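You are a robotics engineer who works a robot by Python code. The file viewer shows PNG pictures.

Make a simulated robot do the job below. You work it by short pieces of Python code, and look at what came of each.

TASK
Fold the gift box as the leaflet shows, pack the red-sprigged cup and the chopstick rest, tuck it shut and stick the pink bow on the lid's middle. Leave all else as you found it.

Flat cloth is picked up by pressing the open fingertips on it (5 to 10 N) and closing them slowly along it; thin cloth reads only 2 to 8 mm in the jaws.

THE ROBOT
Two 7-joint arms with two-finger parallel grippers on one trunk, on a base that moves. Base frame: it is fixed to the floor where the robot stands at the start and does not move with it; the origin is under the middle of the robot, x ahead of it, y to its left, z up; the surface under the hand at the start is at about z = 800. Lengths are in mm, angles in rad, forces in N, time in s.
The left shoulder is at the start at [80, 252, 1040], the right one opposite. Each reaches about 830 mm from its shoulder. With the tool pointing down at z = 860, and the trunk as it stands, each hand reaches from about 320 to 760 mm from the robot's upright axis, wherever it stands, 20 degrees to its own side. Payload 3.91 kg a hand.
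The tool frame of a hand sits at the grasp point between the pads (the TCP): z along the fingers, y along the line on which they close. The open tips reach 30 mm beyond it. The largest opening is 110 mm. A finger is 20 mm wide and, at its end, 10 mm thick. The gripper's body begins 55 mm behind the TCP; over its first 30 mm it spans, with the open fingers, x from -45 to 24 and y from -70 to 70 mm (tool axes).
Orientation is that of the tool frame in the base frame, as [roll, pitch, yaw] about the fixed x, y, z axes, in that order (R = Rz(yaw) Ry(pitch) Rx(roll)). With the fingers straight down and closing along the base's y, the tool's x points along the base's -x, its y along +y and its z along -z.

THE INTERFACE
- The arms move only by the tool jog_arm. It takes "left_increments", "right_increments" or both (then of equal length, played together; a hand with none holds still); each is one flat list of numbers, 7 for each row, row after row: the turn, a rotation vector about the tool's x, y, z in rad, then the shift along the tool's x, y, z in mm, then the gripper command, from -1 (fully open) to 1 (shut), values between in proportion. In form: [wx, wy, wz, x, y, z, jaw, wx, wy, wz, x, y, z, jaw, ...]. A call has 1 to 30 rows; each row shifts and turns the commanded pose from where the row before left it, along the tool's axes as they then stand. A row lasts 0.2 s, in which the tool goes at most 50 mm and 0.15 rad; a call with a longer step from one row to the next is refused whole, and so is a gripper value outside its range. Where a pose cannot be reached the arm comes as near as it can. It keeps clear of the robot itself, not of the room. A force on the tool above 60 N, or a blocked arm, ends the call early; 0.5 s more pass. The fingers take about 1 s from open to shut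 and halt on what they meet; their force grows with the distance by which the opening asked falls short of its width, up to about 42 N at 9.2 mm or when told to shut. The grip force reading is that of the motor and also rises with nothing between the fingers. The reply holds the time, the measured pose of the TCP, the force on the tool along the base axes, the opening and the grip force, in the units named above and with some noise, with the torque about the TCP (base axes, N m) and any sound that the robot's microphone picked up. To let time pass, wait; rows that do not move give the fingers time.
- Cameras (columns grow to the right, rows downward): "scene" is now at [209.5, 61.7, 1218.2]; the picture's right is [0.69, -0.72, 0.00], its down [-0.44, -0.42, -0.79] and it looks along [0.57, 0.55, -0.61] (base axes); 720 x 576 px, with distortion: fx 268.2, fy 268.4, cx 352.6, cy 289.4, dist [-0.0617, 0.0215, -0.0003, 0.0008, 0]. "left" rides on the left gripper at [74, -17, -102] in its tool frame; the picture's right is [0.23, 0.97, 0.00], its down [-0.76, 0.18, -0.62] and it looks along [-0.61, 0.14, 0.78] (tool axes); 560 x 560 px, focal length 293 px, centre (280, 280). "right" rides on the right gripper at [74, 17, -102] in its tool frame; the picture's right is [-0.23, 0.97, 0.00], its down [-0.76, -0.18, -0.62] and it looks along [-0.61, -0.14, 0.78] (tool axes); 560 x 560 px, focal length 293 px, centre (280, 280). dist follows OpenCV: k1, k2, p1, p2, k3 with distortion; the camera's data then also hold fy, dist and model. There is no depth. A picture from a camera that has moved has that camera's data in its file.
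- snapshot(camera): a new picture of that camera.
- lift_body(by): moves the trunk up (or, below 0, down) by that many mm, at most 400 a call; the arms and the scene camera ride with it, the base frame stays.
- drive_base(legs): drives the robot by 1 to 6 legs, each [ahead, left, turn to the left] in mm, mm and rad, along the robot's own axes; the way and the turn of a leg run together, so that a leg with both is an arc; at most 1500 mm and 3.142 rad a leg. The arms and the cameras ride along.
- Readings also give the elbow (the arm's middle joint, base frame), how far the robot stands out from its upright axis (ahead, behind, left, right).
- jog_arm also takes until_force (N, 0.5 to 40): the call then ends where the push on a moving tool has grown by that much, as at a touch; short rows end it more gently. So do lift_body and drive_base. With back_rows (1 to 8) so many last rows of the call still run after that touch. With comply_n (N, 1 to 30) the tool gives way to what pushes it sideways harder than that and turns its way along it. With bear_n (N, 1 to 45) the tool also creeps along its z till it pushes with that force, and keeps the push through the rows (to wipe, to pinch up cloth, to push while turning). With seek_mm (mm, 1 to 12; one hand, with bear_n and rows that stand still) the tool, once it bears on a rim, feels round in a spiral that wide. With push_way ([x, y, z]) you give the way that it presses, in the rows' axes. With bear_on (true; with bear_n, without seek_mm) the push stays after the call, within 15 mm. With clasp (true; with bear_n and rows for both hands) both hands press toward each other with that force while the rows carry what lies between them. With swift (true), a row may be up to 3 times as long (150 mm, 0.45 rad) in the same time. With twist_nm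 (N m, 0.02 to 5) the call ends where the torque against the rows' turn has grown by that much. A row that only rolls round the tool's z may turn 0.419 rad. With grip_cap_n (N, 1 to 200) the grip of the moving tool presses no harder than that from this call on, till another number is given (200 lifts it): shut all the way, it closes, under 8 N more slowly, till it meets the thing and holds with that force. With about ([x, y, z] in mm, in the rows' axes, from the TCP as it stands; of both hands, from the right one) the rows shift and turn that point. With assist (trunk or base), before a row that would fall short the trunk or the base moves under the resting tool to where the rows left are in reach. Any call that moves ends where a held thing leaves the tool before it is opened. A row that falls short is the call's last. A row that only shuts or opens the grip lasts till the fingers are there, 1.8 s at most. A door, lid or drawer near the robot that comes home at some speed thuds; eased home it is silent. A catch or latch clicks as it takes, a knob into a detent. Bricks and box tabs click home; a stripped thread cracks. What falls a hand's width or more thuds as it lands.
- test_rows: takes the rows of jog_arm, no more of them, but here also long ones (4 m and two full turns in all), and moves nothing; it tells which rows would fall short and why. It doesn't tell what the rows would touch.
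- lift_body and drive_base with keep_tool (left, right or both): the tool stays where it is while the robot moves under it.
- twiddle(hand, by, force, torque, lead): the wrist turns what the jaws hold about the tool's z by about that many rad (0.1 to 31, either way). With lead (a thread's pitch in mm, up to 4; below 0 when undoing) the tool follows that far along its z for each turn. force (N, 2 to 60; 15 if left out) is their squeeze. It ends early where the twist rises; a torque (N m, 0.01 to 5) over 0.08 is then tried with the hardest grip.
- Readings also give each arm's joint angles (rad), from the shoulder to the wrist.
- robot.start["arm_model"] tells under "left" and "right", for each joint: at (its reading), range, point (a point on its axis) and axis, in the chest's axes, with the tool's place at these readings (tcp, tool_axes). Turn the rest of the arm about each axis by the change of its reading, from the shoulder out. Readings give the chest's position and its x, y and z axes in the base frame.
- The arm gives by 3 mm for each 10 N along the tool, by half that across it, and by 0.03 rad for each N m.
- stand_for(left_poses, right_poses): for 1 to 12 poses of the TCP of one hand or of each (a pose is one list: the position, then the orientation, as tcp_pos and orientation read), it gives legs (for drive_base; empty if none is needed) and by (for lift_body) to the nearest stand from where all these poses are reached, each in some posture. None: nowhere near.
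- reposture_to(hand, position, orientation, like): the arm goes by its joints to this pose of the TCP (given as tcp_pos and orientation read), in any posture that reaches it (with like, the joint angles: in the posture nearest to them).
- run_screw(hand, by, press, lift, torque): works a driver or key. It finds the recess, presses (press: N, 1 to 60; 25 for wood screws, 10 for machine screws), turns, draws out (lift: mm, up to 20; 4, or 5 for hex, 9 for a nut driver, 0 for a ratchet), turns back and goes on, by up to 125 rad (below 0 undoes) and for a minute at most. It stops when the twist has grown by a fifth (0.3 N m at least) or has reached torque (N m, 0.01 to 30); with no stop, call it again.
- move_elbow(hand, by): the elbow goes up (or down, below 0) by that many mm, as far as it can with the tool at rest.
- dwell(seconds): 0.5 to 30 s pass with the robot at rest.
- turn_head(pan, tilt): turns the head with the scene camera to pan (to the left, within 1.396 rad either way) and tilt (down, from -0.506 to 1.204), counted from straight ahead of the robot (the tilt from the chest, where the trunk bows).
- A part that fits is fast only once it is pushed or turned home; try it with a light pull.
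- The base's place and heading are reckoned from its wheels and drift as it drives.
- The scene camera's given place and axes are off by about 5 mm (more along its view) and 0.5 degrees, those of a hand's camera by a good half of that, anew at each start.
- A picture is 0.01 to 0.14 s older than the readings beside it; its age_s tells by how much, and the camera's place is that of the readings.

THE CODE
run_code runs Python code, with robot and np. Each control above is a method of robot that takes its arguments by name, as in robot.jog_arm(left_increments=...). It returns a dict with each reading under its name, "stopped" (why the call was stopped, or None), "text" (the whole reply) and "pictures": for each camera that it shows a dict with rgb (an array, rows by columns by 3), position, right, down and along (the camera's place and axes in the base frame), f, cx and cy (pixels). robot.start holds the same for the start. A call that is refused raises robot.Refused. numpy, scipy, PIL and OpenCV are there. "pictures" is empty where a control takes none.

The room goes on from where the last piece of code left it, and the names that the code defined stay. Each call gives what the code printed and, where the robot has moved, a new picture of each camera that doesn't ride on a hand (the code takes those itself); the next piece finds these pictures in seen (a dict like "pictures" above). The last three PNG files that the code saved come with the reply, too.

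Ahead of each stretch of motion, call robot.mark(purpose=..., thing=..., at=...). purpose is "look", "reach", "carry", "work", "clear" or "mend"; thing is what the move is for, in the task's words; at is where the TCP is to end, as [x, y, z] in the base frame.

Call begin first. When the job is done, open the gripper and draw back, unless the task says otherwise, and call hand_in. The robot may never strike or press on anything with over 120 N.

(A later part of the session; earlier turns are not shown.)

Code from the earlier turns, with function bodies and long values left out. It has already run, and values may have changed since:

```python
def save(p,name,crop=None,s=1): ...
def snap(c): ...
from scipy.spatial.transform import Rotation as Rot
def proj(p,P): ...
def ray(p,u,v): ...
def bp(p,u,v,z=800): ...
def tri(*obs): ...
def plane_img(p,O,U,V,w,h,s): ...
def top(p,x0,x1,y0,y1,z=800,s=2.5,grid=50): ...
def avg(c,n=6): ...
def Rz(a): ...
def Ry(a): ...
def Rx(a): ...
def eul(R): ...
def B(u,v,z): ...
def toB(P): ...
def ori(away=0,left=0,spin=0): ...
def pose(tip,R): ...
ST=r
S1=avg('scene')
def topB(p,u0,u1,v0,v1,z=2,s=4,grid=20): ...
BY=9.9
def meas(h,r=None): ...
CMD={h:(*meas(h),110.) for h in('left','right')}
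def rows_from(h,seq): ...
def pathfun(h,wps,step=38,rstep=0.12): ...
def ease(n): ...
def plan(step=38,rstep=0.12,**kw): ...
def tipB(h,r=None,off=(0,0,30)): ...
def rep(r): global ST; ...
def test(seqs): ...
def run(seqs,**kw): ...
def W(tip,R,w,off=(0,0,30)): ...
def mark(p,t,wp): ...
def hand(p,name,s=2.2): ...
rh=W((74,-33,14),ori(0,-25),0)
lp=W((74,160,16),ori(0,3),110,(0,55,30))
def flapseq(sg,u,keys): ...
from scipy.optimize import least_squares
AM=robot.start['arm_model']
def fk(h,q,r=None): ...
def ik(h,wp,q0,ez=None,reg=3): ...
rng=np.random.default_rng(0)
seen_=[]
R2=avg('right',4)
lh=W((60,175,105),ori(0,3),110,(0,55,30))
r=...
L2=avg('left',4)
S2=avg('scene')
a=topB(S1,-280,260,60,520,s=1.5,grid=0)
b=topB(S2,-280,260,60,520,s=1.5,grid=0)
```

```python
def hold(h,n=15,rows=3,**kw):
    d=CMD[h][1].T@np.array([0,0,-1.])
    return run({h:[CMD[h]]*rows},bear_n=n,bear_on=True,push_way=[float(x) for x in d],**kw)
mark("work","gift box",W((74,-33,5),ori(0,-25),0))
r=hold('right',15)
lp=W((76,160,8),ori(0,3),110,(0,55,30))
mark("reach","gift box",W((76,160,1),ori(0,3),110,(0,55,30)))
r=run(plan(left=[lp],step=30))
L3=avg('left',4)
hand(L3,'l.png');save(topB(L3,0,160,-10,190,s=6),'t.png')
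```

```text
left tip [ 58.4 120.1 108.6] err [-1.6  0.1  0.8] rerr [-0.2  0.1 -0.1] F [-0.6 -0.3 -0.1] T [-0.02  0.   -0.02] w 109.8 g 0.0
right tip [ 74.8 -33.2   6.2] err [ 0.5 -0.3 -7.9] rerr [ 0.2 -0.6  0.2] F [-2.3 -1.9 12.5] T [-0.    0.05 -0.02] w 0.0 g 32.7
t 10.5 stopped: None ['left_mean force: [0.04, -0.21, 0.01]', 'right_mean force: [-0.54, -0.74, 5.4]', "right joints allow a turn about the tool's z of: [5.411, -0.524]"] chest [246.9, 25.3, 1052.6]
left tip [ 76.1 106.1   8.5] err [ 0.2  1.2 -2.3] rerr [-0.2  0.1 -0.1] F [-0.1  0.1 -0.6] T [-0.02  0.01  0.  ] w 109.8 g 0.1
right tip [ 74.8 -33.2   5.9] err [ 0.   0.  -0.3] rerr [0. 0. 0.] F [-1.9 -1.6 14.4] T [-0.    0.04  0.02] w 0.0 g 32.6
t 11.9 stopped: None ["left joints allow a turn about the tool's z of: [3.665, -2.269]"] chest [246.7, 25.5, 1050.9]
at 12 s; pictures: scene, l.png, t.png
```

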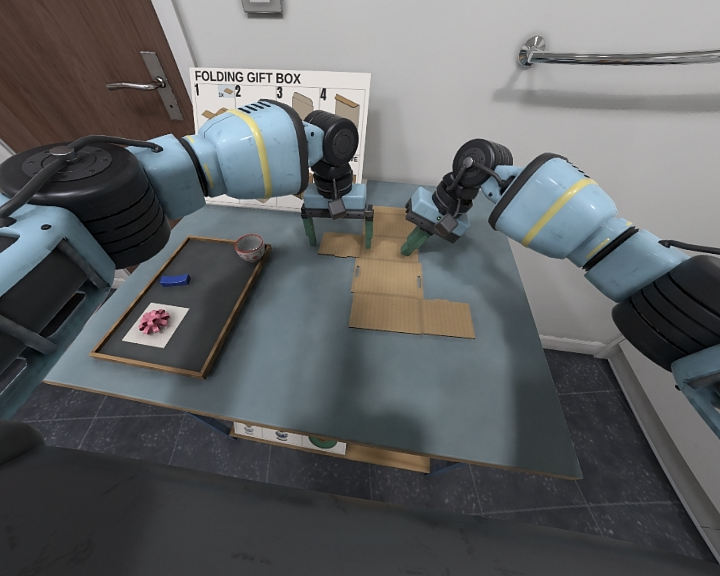

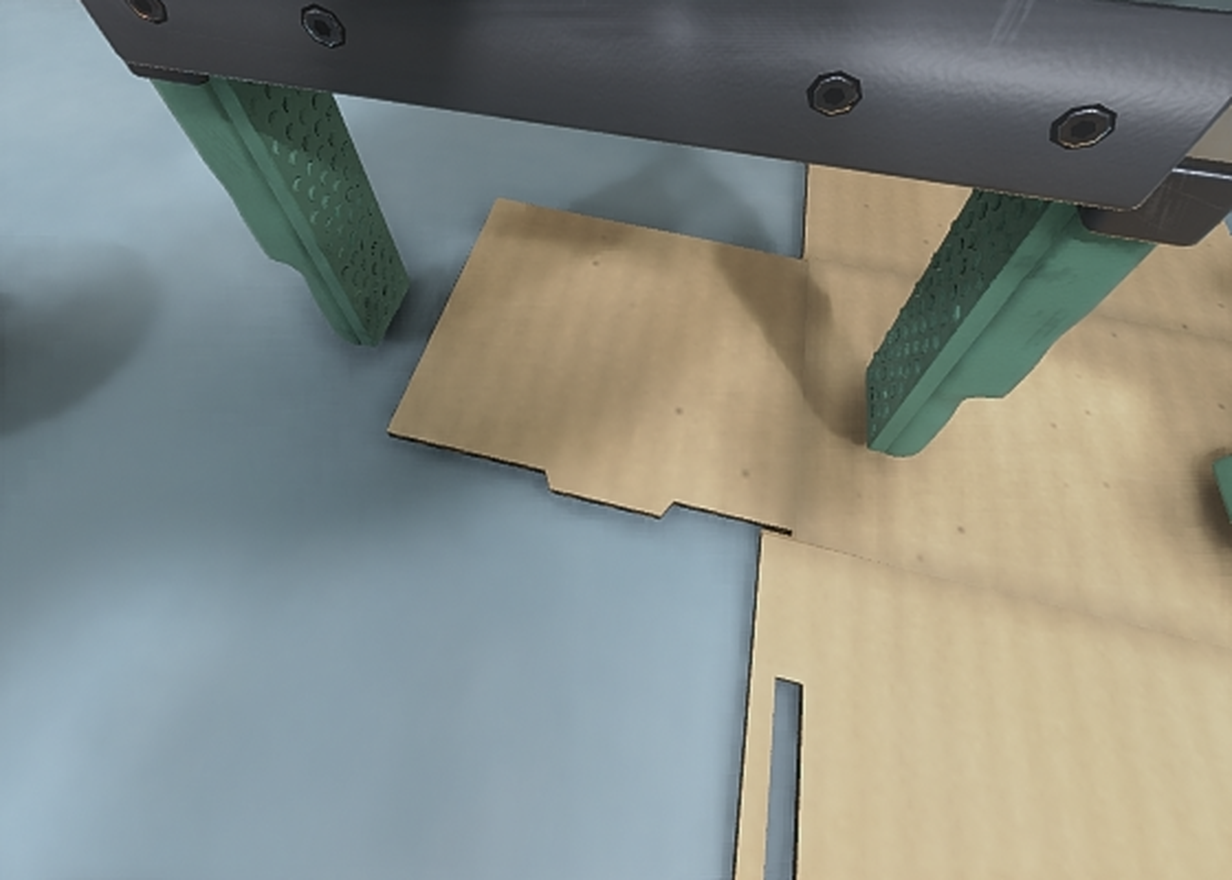

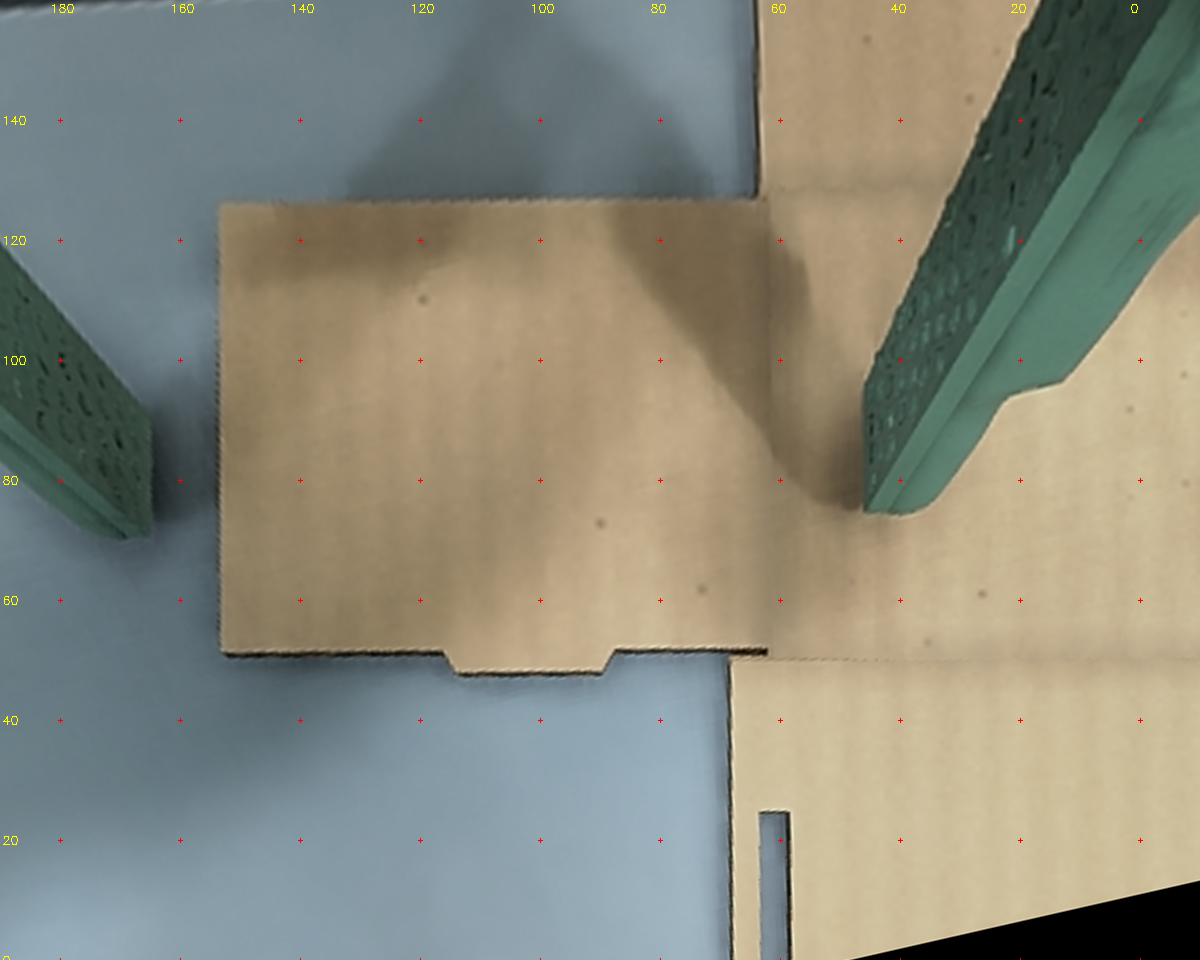

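```python
def sync(h): CMD[h]=(*meas(h),CMD[h][2])
def line(h,d,n,w=None):
    P,R,w0=CMD[h];d=Rz(BY)@np.array(d,float)
    return [(P+d*(i+1)/n,R,w0 if w is None else w) for i in range(n)]
sync('left')
r=run({'left':line('left',(0,-4,-7.5),6)},until_force=2)
print(tipB('left',off=(0,55,30)))
```

```text
left tip [ 76. 100.   4.] err [-0.2 -2.2  3. ] rerr [0. 0. 0.] F [-0.6 -0.6  0.4] T [-0.01  0.01 -0.01] w 109.8 g 0.3
right tip [ 74.9 -33.2   5.9] err [ 0.1 -0.  -0.3] rerr [ 0.1  0.1 -0.1] F [-2.  -2.1 14.4] T [ 0.03  0.07 -0.03] w 0.0 g 32.8
t 13.6 stopped: None ["left joints allow a turn about the tool's z of: [3.665, -2.269]"] chest [246.7, 25.5, 1050.9]
[ 76.044 154.888   0.99 ]
at 14 s; pictures: scene
```

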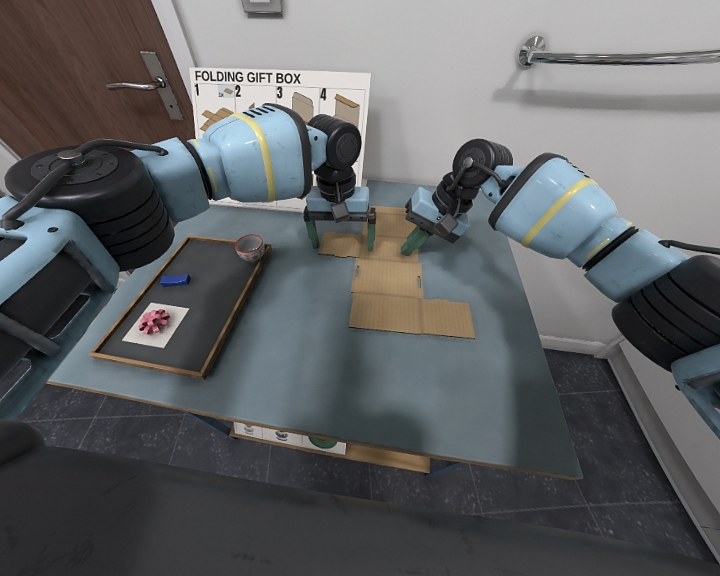

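```python
CMD['left']=(lp[0]+Rz(BY)@[0,-4,-7.5],lp[1],110.)
mark("work","gift box",W((76,152,0.5),ori(0,3),110,(0,55,30)))
s=line('left',(0,-1.5,-0.7),1);s+= [(s[0][0]+Rz(BY)@[0,-k,0],s[0][1],110.) for k in (1,2,2.8)]
r=run({'left':s},until_force=6)
print(tipB('left',off=(0,55,30)))
L4=avg('left',3);hand(L4,'l.png');hand(snap('right'),'r.png')
```

```text
left tip [75.  97.8  2.7] err [-1.1  1.   0.1] rerr [ 0.1 -0.2 -0.1] F [0.7 0.7 0.9] T [ 0.08  0.01 -0.04] w 109.8 g 0.0
right tip [ 74.8 -33.2   5.9] err [ 0.1 -0.  -0.3] rerr [-0.   0.1 -0. ] F [-1.8 -1.9 14.1] T [-0.02  0.06  0.02] w 0.0 g 32.3
t 14.8 stopped: None ["left joints allow a turn about the tool's z of: [3.665, -2.269]"] chest [246.6, 25.5, 1050.9]
[ 75.089 152.709  -0.043]
at 15 s; pictures: scene, l.png, r.png
```

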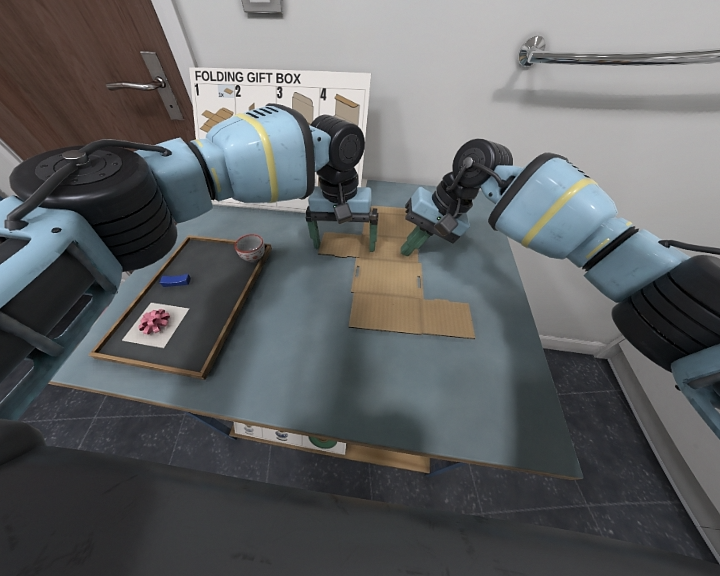

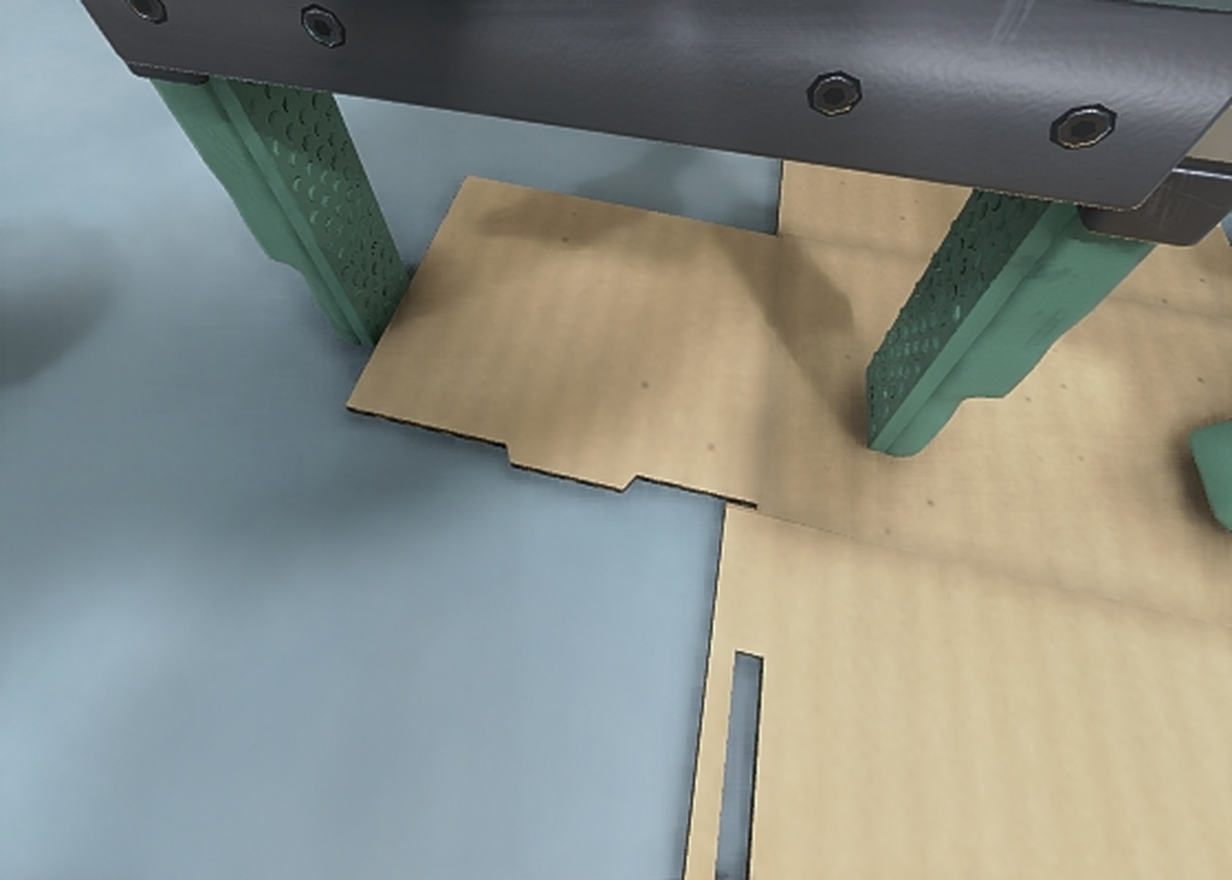

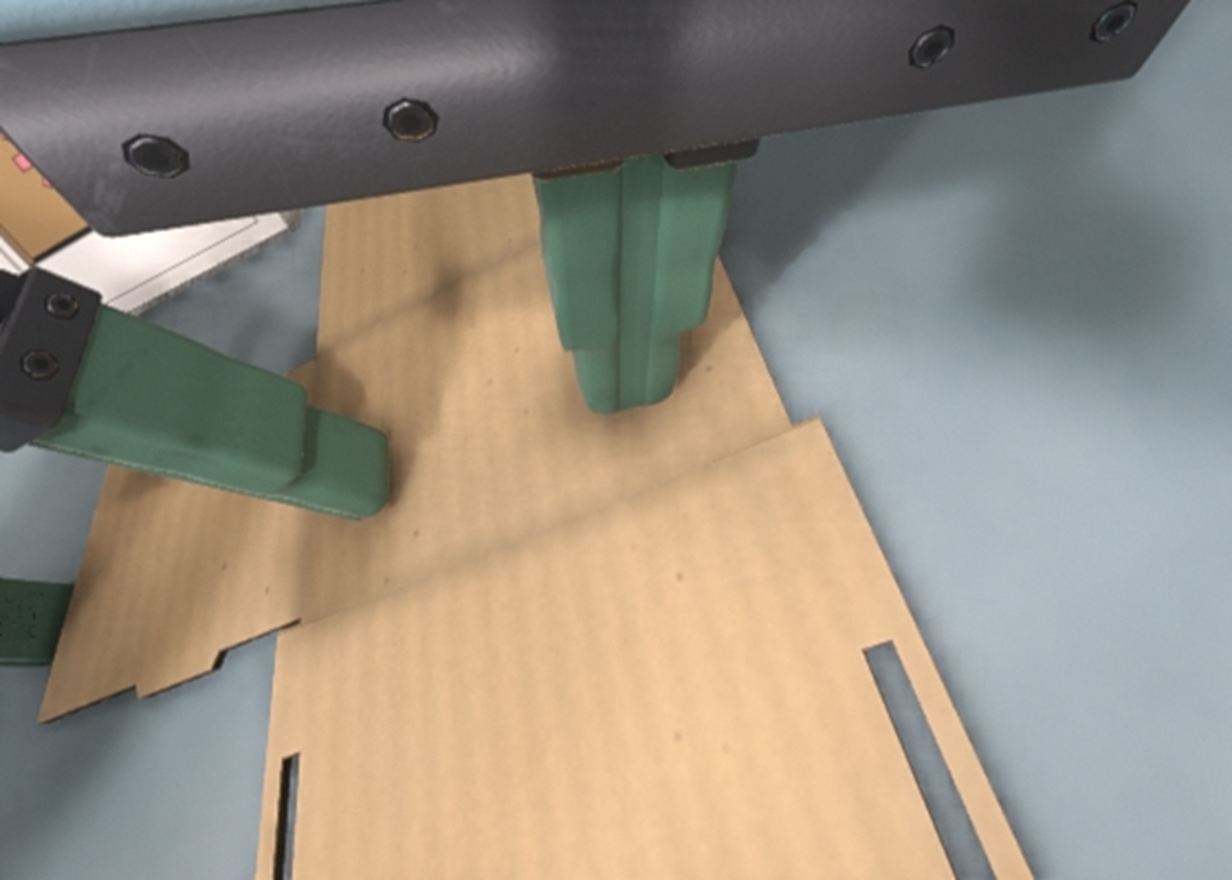

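```python
def flapseq(sg,u,keys,v0=62,z0=0):
    return [W((u,sg*(v0+r*np.cos(np.radians(ph))),z0+r*np.sin(np.radians(ph))),ori(0,sg*ta),w,(0,sg*w/2,30)) for ph,r,ta,w in keys]
s=flapseq(1,76,[(0,88.3,3,110),(0,87.8,3,110),(2,87.7,3,110),(5,87.6,3,110),(9,87.5,4,110),(14,87.4,6,110),(19,87.3,9,110),(24,87.2,12,110),(28,87.1,15,110)])
mark("work","gift box",s[-1])
r=run({'left':s})
print(tipB('left',off=(0,55,30)))
hand(snap('left'),'l.png');hand(snap('right'),'r.png')
```

```text
left tip [78.3 87.  56. ] err [2.3 1.  0.9] rerr [0.4 0.  0. ] F [ 0.6  0.5 -0.3] T [ 0.    0.   -0.03] w 109.8 g 0.1
right tip [ 75.  -33.3   5.9] err [ 0.3 -0.2 -0.3] rerr [ 0.2  0.2 -0.2] F [ 0.5 -1.  14.4] T [ 0.    0.01 -0.03] w 0.0 g 32.2
t 17.7 stopped: None ["left joints allow a turn about the tool's z of: [3.665, -2.269]"] chest [246.8, 25.6, 1051.4]
[ 78.224 140.182  42.07 ]
at 18 s; pictures: scene, l.png, r.png
```

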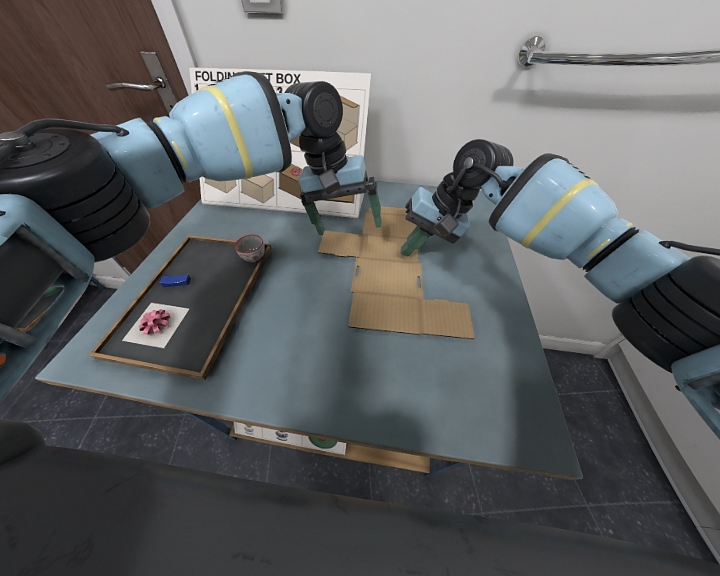

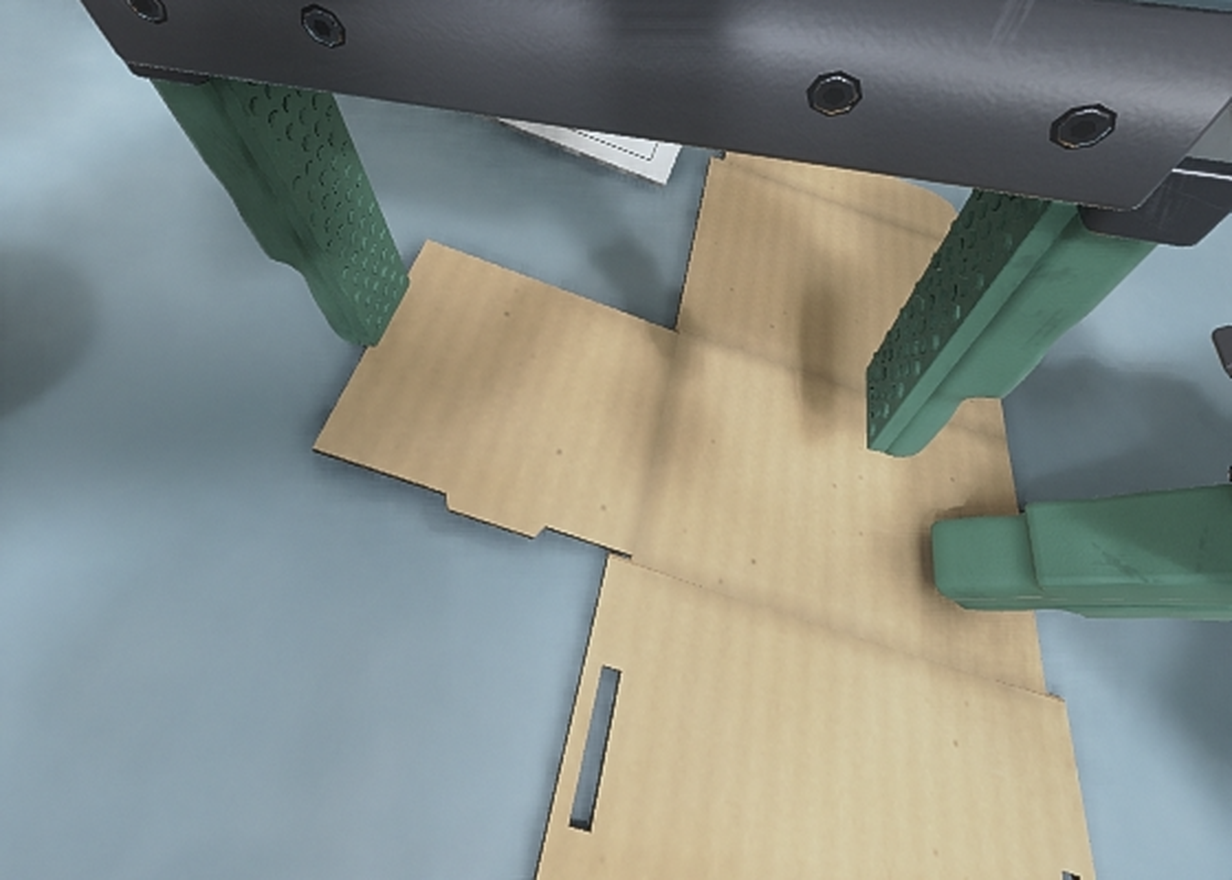

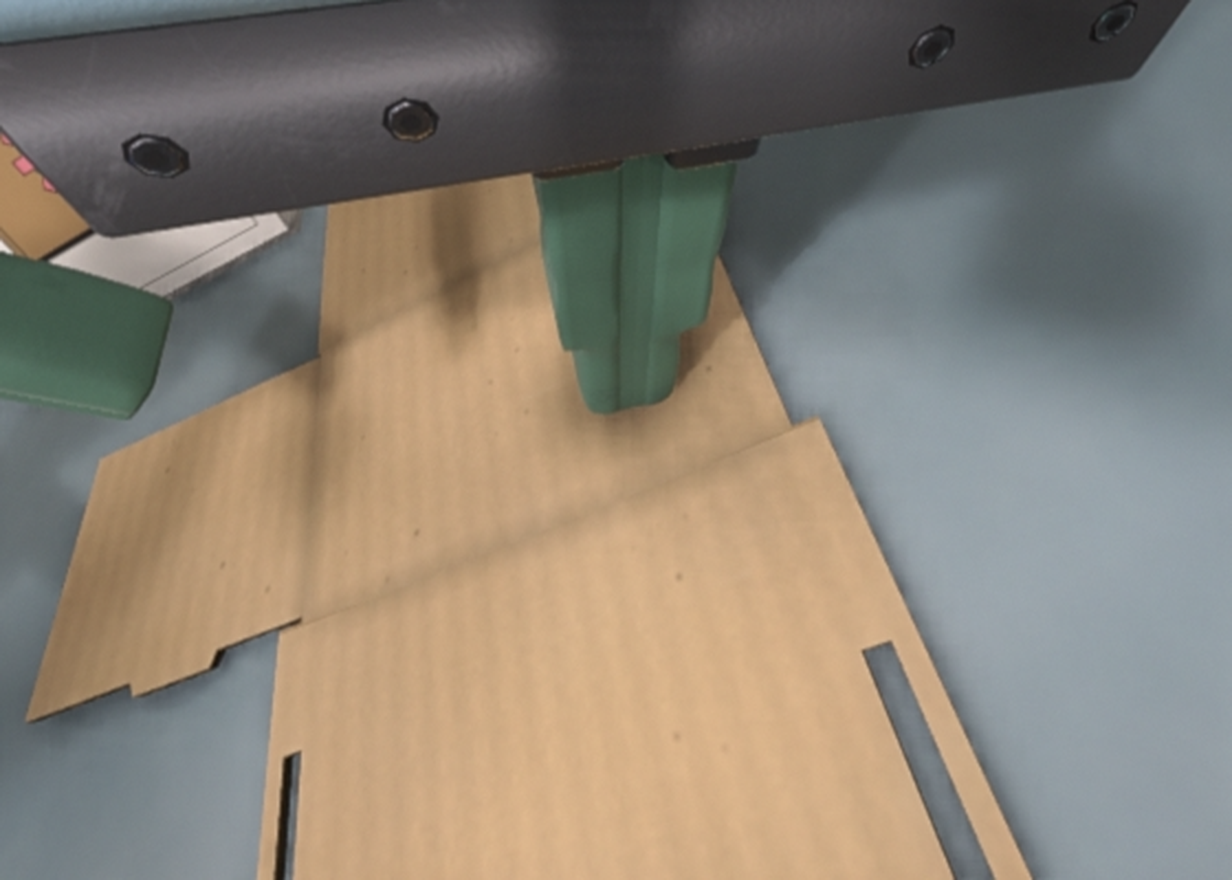

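```python
L5=avg('left',4);R5=avg('right',4)
def hp(p,x,y,s=2.2): return (p,559-(x/s-.5),399-(y/s-.5))
def T(*o):
    X,e=tri(*o);return toB(X).round(1),e
print('before',T(hp(L2,510,514),hp(R2,71,720)),T(hp(L2,565,340),hp(R2,132,466)),T(hp(L2,759,576),hp(R2,326,620)))
print('now',T(hp(L5,313,449),hp(R5,27,720)),T(hp(L5,427,239),hp(R5,100,458)),T(hp(L5,631,554),hp(R5,300,617)))
```

```text
before (array([ 48.8, 151.9,   3.4]), [array([ 0.9, -2.6]), array([-0.2,  3.7])]) (array([123. , 153.1,   3. ]), [array([ 0.7, -1.5]), array([0.2, 2. ])]) (array([49.8, 63.3,  2.5]), [array([ 0.7, -3.4]), array([0.4, 4.7])])
now (array([ 50.6, 152.6,   6.8]), [array([ 1.5, -2.6]), array([-0.3,  3.1])]) (array([124.7, 152.9,   7.2]), [array([ 1. , -1.7]), array([0.3, 1.9])]) (array([50.9, 63.1,  2.3]), [array([ 1.2, -3.4]), array([0.3, 4.1])])
at 18 s; pictures: none, as the robot has not moved
```

```python
O=(0,55,30)
s=[W((78,152,34),ori(0,14),110,O),W((78,159,18),ori(0,12),110,O),W((78,159,5),ori(0,10),110,O),W((78,157,0.8),ori(0,10),110,O),W((78,153,0.8),ori(0,10),110,O),W((78,150.5,0.8),ori(0,10),110,O),W((78,149.5,0.8),ori(0,10),110,O)]
mark("mend","gift box",s[-1])
r=run({'left':s})
print(tipB('left',off=O))
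hand(snap('left'),'l.png');hand(snap('right'),'r.png')
```

```text
left tip [77.5 97.8 10. ] err [-0.5  2.1 -0.3] rerr [0.7 0.2 0.2] F [-2.4  4.3  2.5] T [0.36 0.08 0.12] w 109.8 g 0.4
right tip [ 74.9 -33.3   6. ] err [ 0.2 -0.2 -0.2] rerr [ 0.2  0.2 -0.2] F [ 2.7 -2.2 14.3] T [-0.01 -0.03  0.  ] w 0.0 g 32.7
t 19.4 stopped: None ["left joints allow a turn about the tool's z of: [3.665, -2.269]"] chest [246.4, 25.8, 1051.4]
[ 77.23  152.054   1.142]
at 19 s; pictures: scene, l.png, r.png
```

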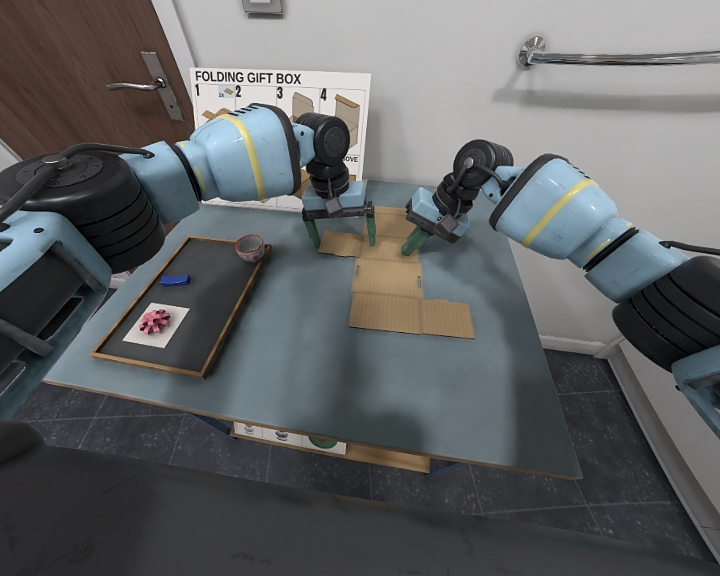

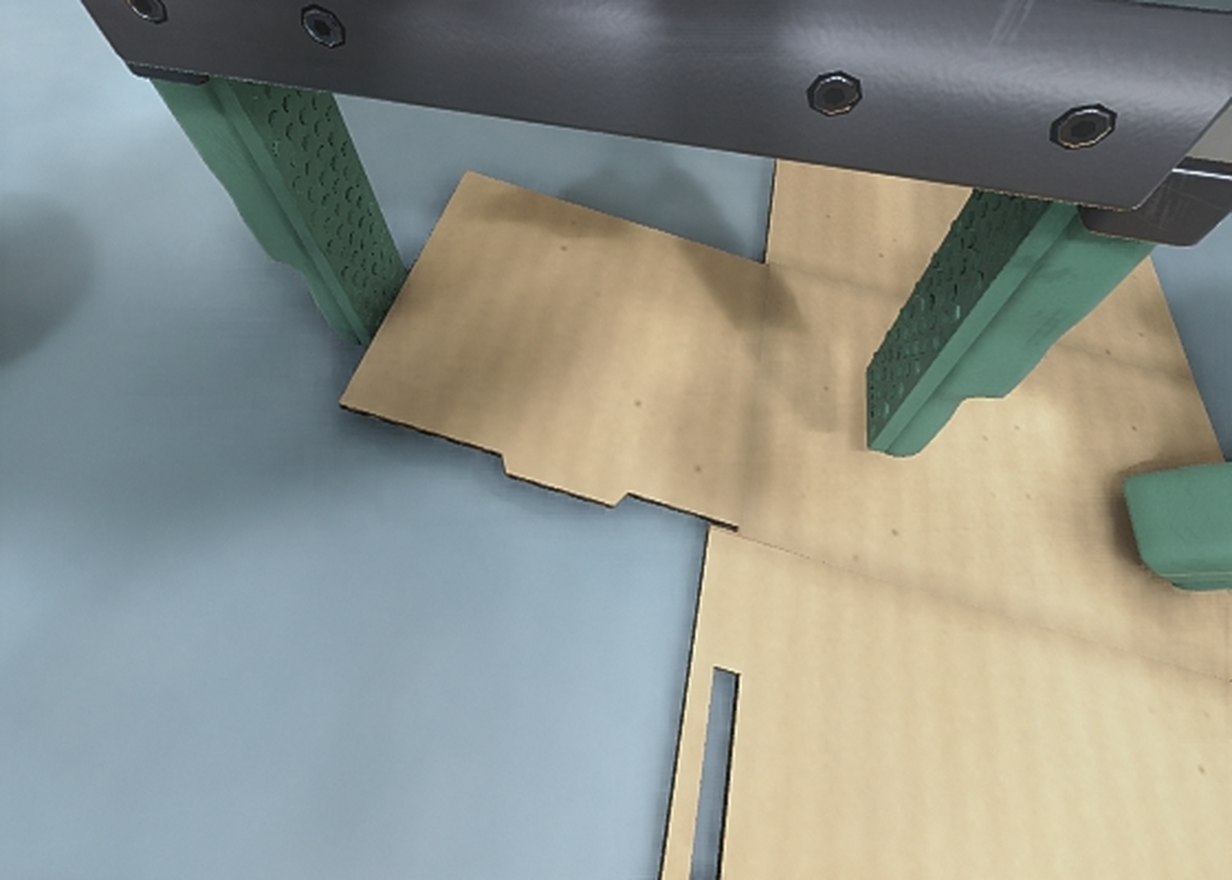

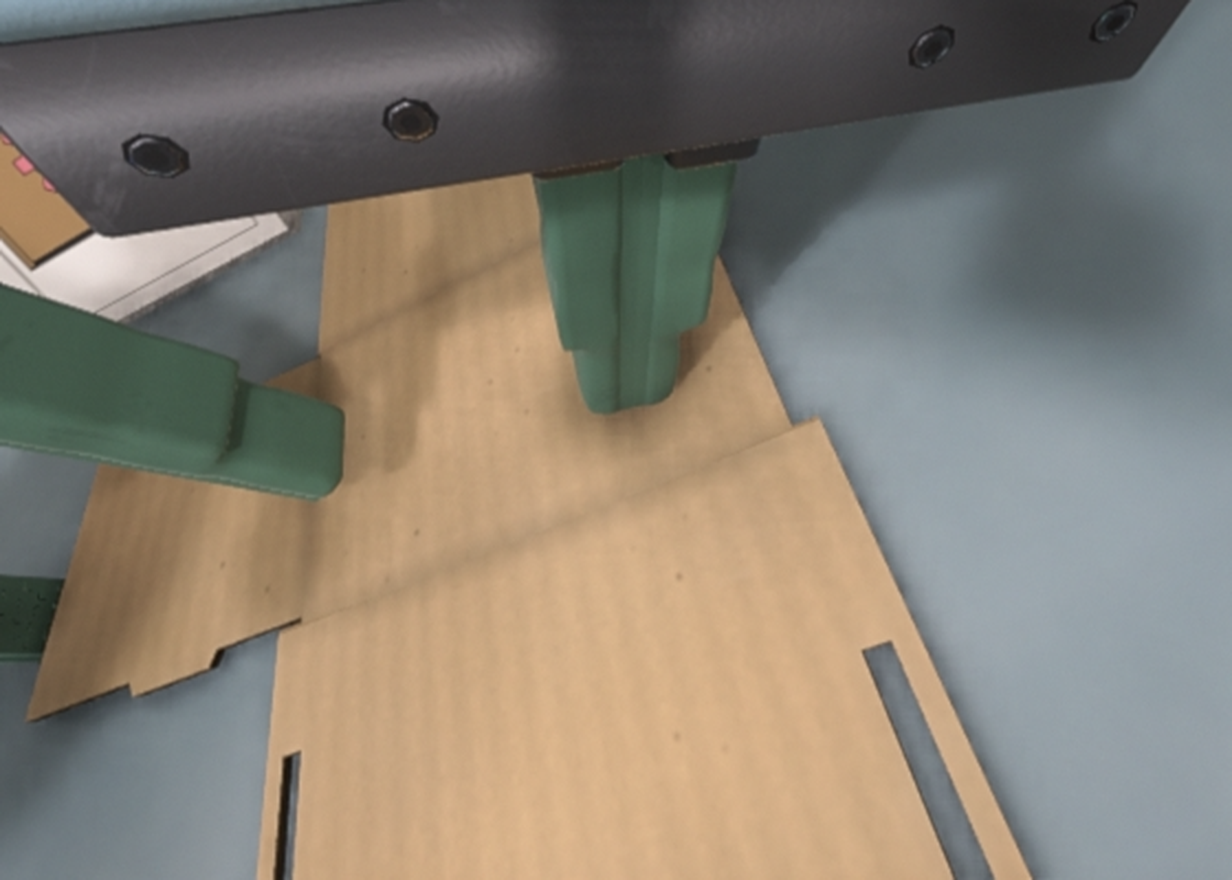

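```python
def flapseq(sg,u,keys,v0=62,z0=0,d=0):
    return [W((u,sg*(v0+r*np.cos(np.radians(ph))),z0+r*np.sin(np.radians(ph))),ori(0,sg*ta),w,(0,sg*w/2,30-d)) for ph,r,ta,w in keys]
s=flapseq(1,78,[(4,87,12,110),(6,86.5,16,110),(9,86.3,22,110),(12,86,29,110),(15,86,36,110),(18,85.5,42,110),(21,85,46,110),(24,84,48,110)],d=3.5)
test({'left':s})
mark("work","gift box",s[-1])
r=run({'left':s+[s[-1]]*2})
print(tipB('left',off=O))
hand(snap('left'),'l.png');hand(snap('right'),'r.png')
```

```text
every row is in reach
left tip [ 78.9 100.6  70.3] err [ 0.8  1.2 -2.4] rerr [-0.  -0.1  0.2] F [-0.3  0.6 -1.2] T [-0.01 -0.01  0.01] w 109.8 g 0.0
right tip [ 75.7 -33.5   5.6] err [ 1.  -0.4 -0.6] rerr [ 0.1  0.2 -0.1] F [ 0.2 -2.4 14.6] T [ 0.03 -0.01 -0.01] w 0.0 g 32.3
t 21.5 stopped: None ['left_mean force: [-0.52, 1.08, -0.69]', 'right_mean force: [0.57, -2.08, 14.53]', "left joints allow a turn about the tool's z of: [3.491, -2.793]"] chest [246.9, 25.5, 1050.4]
[ 78.845 137.333  29.441]
at 22 s; pictures: scene, l.png, r.png
```

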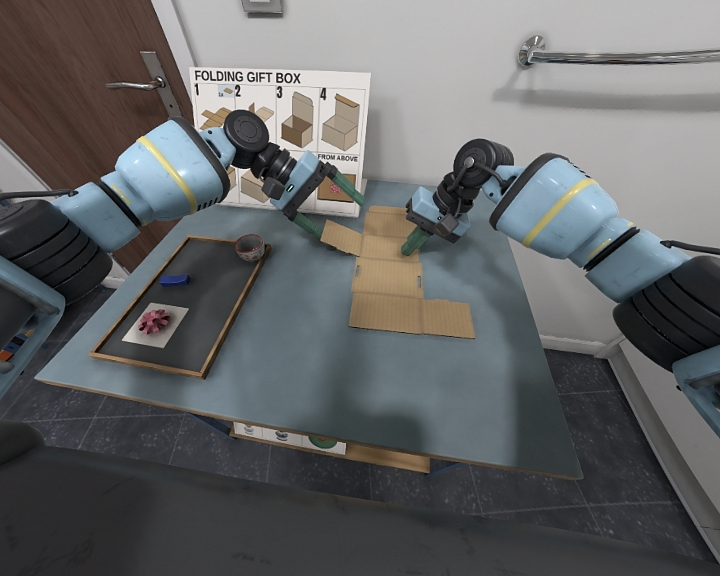

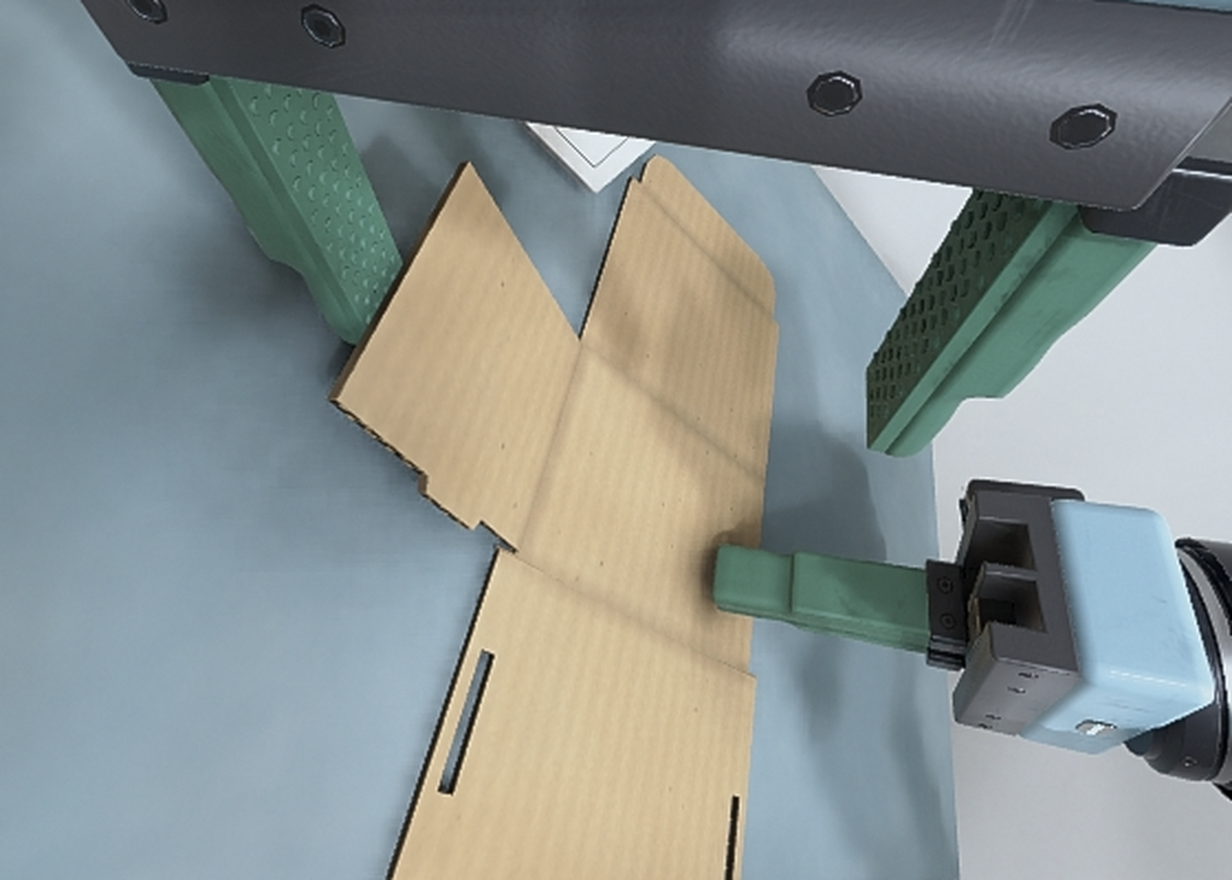

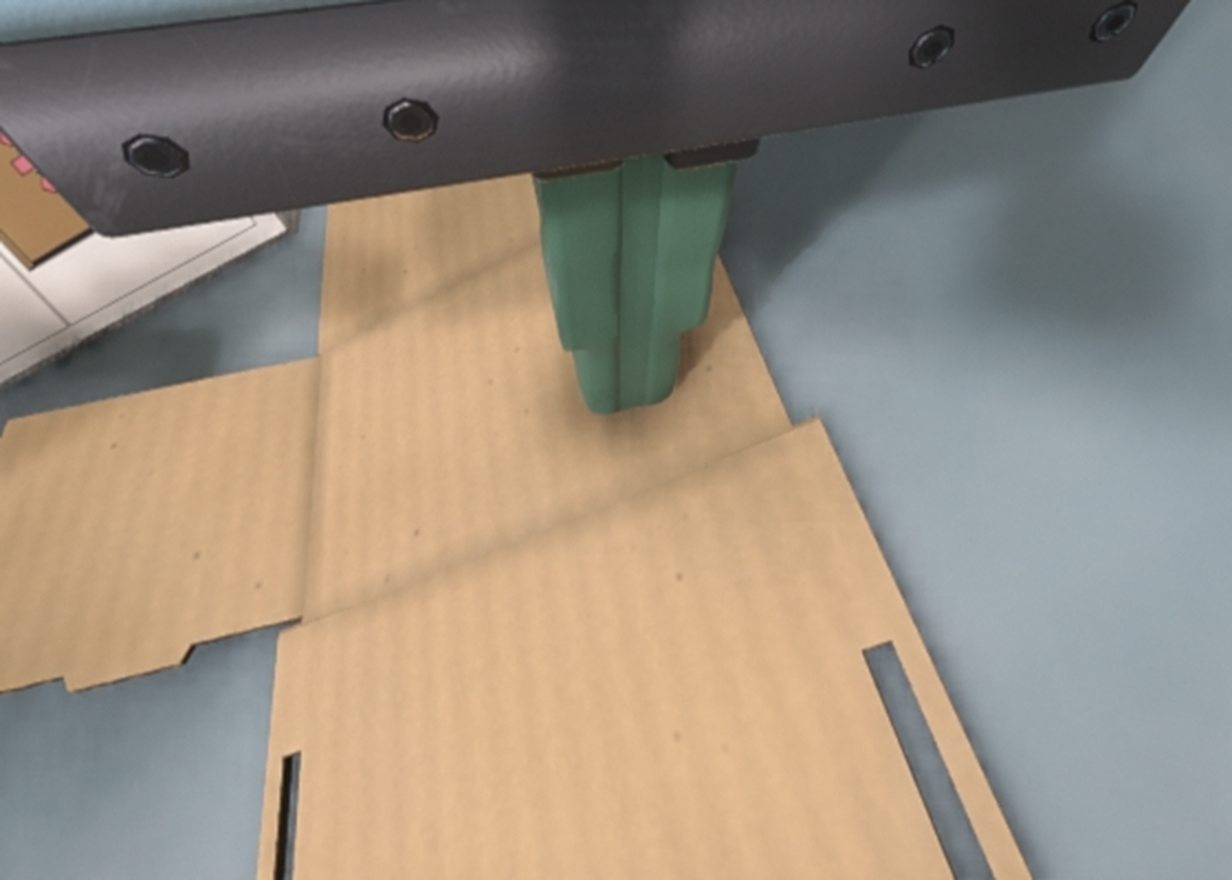

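```python
keys=[(27,79,48,104),(33,75,47,94),(41,72,46,82),(50,72,44,70),(60,72,42,58),(70,72,40,48),(80,72,38,40),(90,72,36,40),(99,72,35,40),(106,72,35,40),(111,72,35,40),(111,72,35,40)]
s=flapseq(1,78,keys)
test({'left':s})
mark("work","gift box",s[-1])
r=run({'left':s})
La=snap('left');Ra=snap('right');Sa=snap('scene')
s=flapseq(1,78,[(104,72,35,40),(92,73,35,40),(82,75,35,40),(77,76,35,40)])
mark("clear","gift box",s[-1])
r=run({'left':s})
Lb=snap('left');Rb=snap('right');Sb=snap('scene')
hand(La,'a.png',1.6);hand(Lb,'l.png');hand(Rb,'r.png')
```

```text
every row is in reach
left tip [77.6 20.9 76.5] err [-0.4  1.1 -2.3] rerr [-0.1  0.1  0. ] F [-0.1  0.9  0.2] T [ 0.03 -0.01 -0.03] w 40.5 g 0.1
right tip [ 75.7 -33.4   5.6] err [ 1.  -0.3 -0.6] rerr [ 0.1  0.2 -0.1] F [-0.1 -2.5 14.7] T [-0.01 -0.01  0.01] w 0.0 g 32.6
t 24.2 stopped: None ["left joints allow a turn about the tool's z of: [3.665, -2.443]"] chest [246.8, 25.6, 1050.6]
left tip [77.4 63.9 85.2] err [-0.5  1.3 -0.4] rerr [-0.1  0.1  0. ] F [-0.3  0.7  0.3] T [ 0.   -0.03 -0.01] w 40.5 g 0.1
right tip [ 75.7 -33.4   5.6] err [ 1.  -0.3 -0.6] rerr [ 0.1  0.2 -0.1] F [ 0.5 -1.2 14.8] T [ 0.02 -0.01  0.03] w 0.0 g 32.4
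t 25.5 stopped: None ["left joints allow a turn about the tool's z of: [3.665, -2.443]"] chest [246.9, 25.5, 1050.6]
at 25 s; pictures: scene, a.png, l.png, r.png
```

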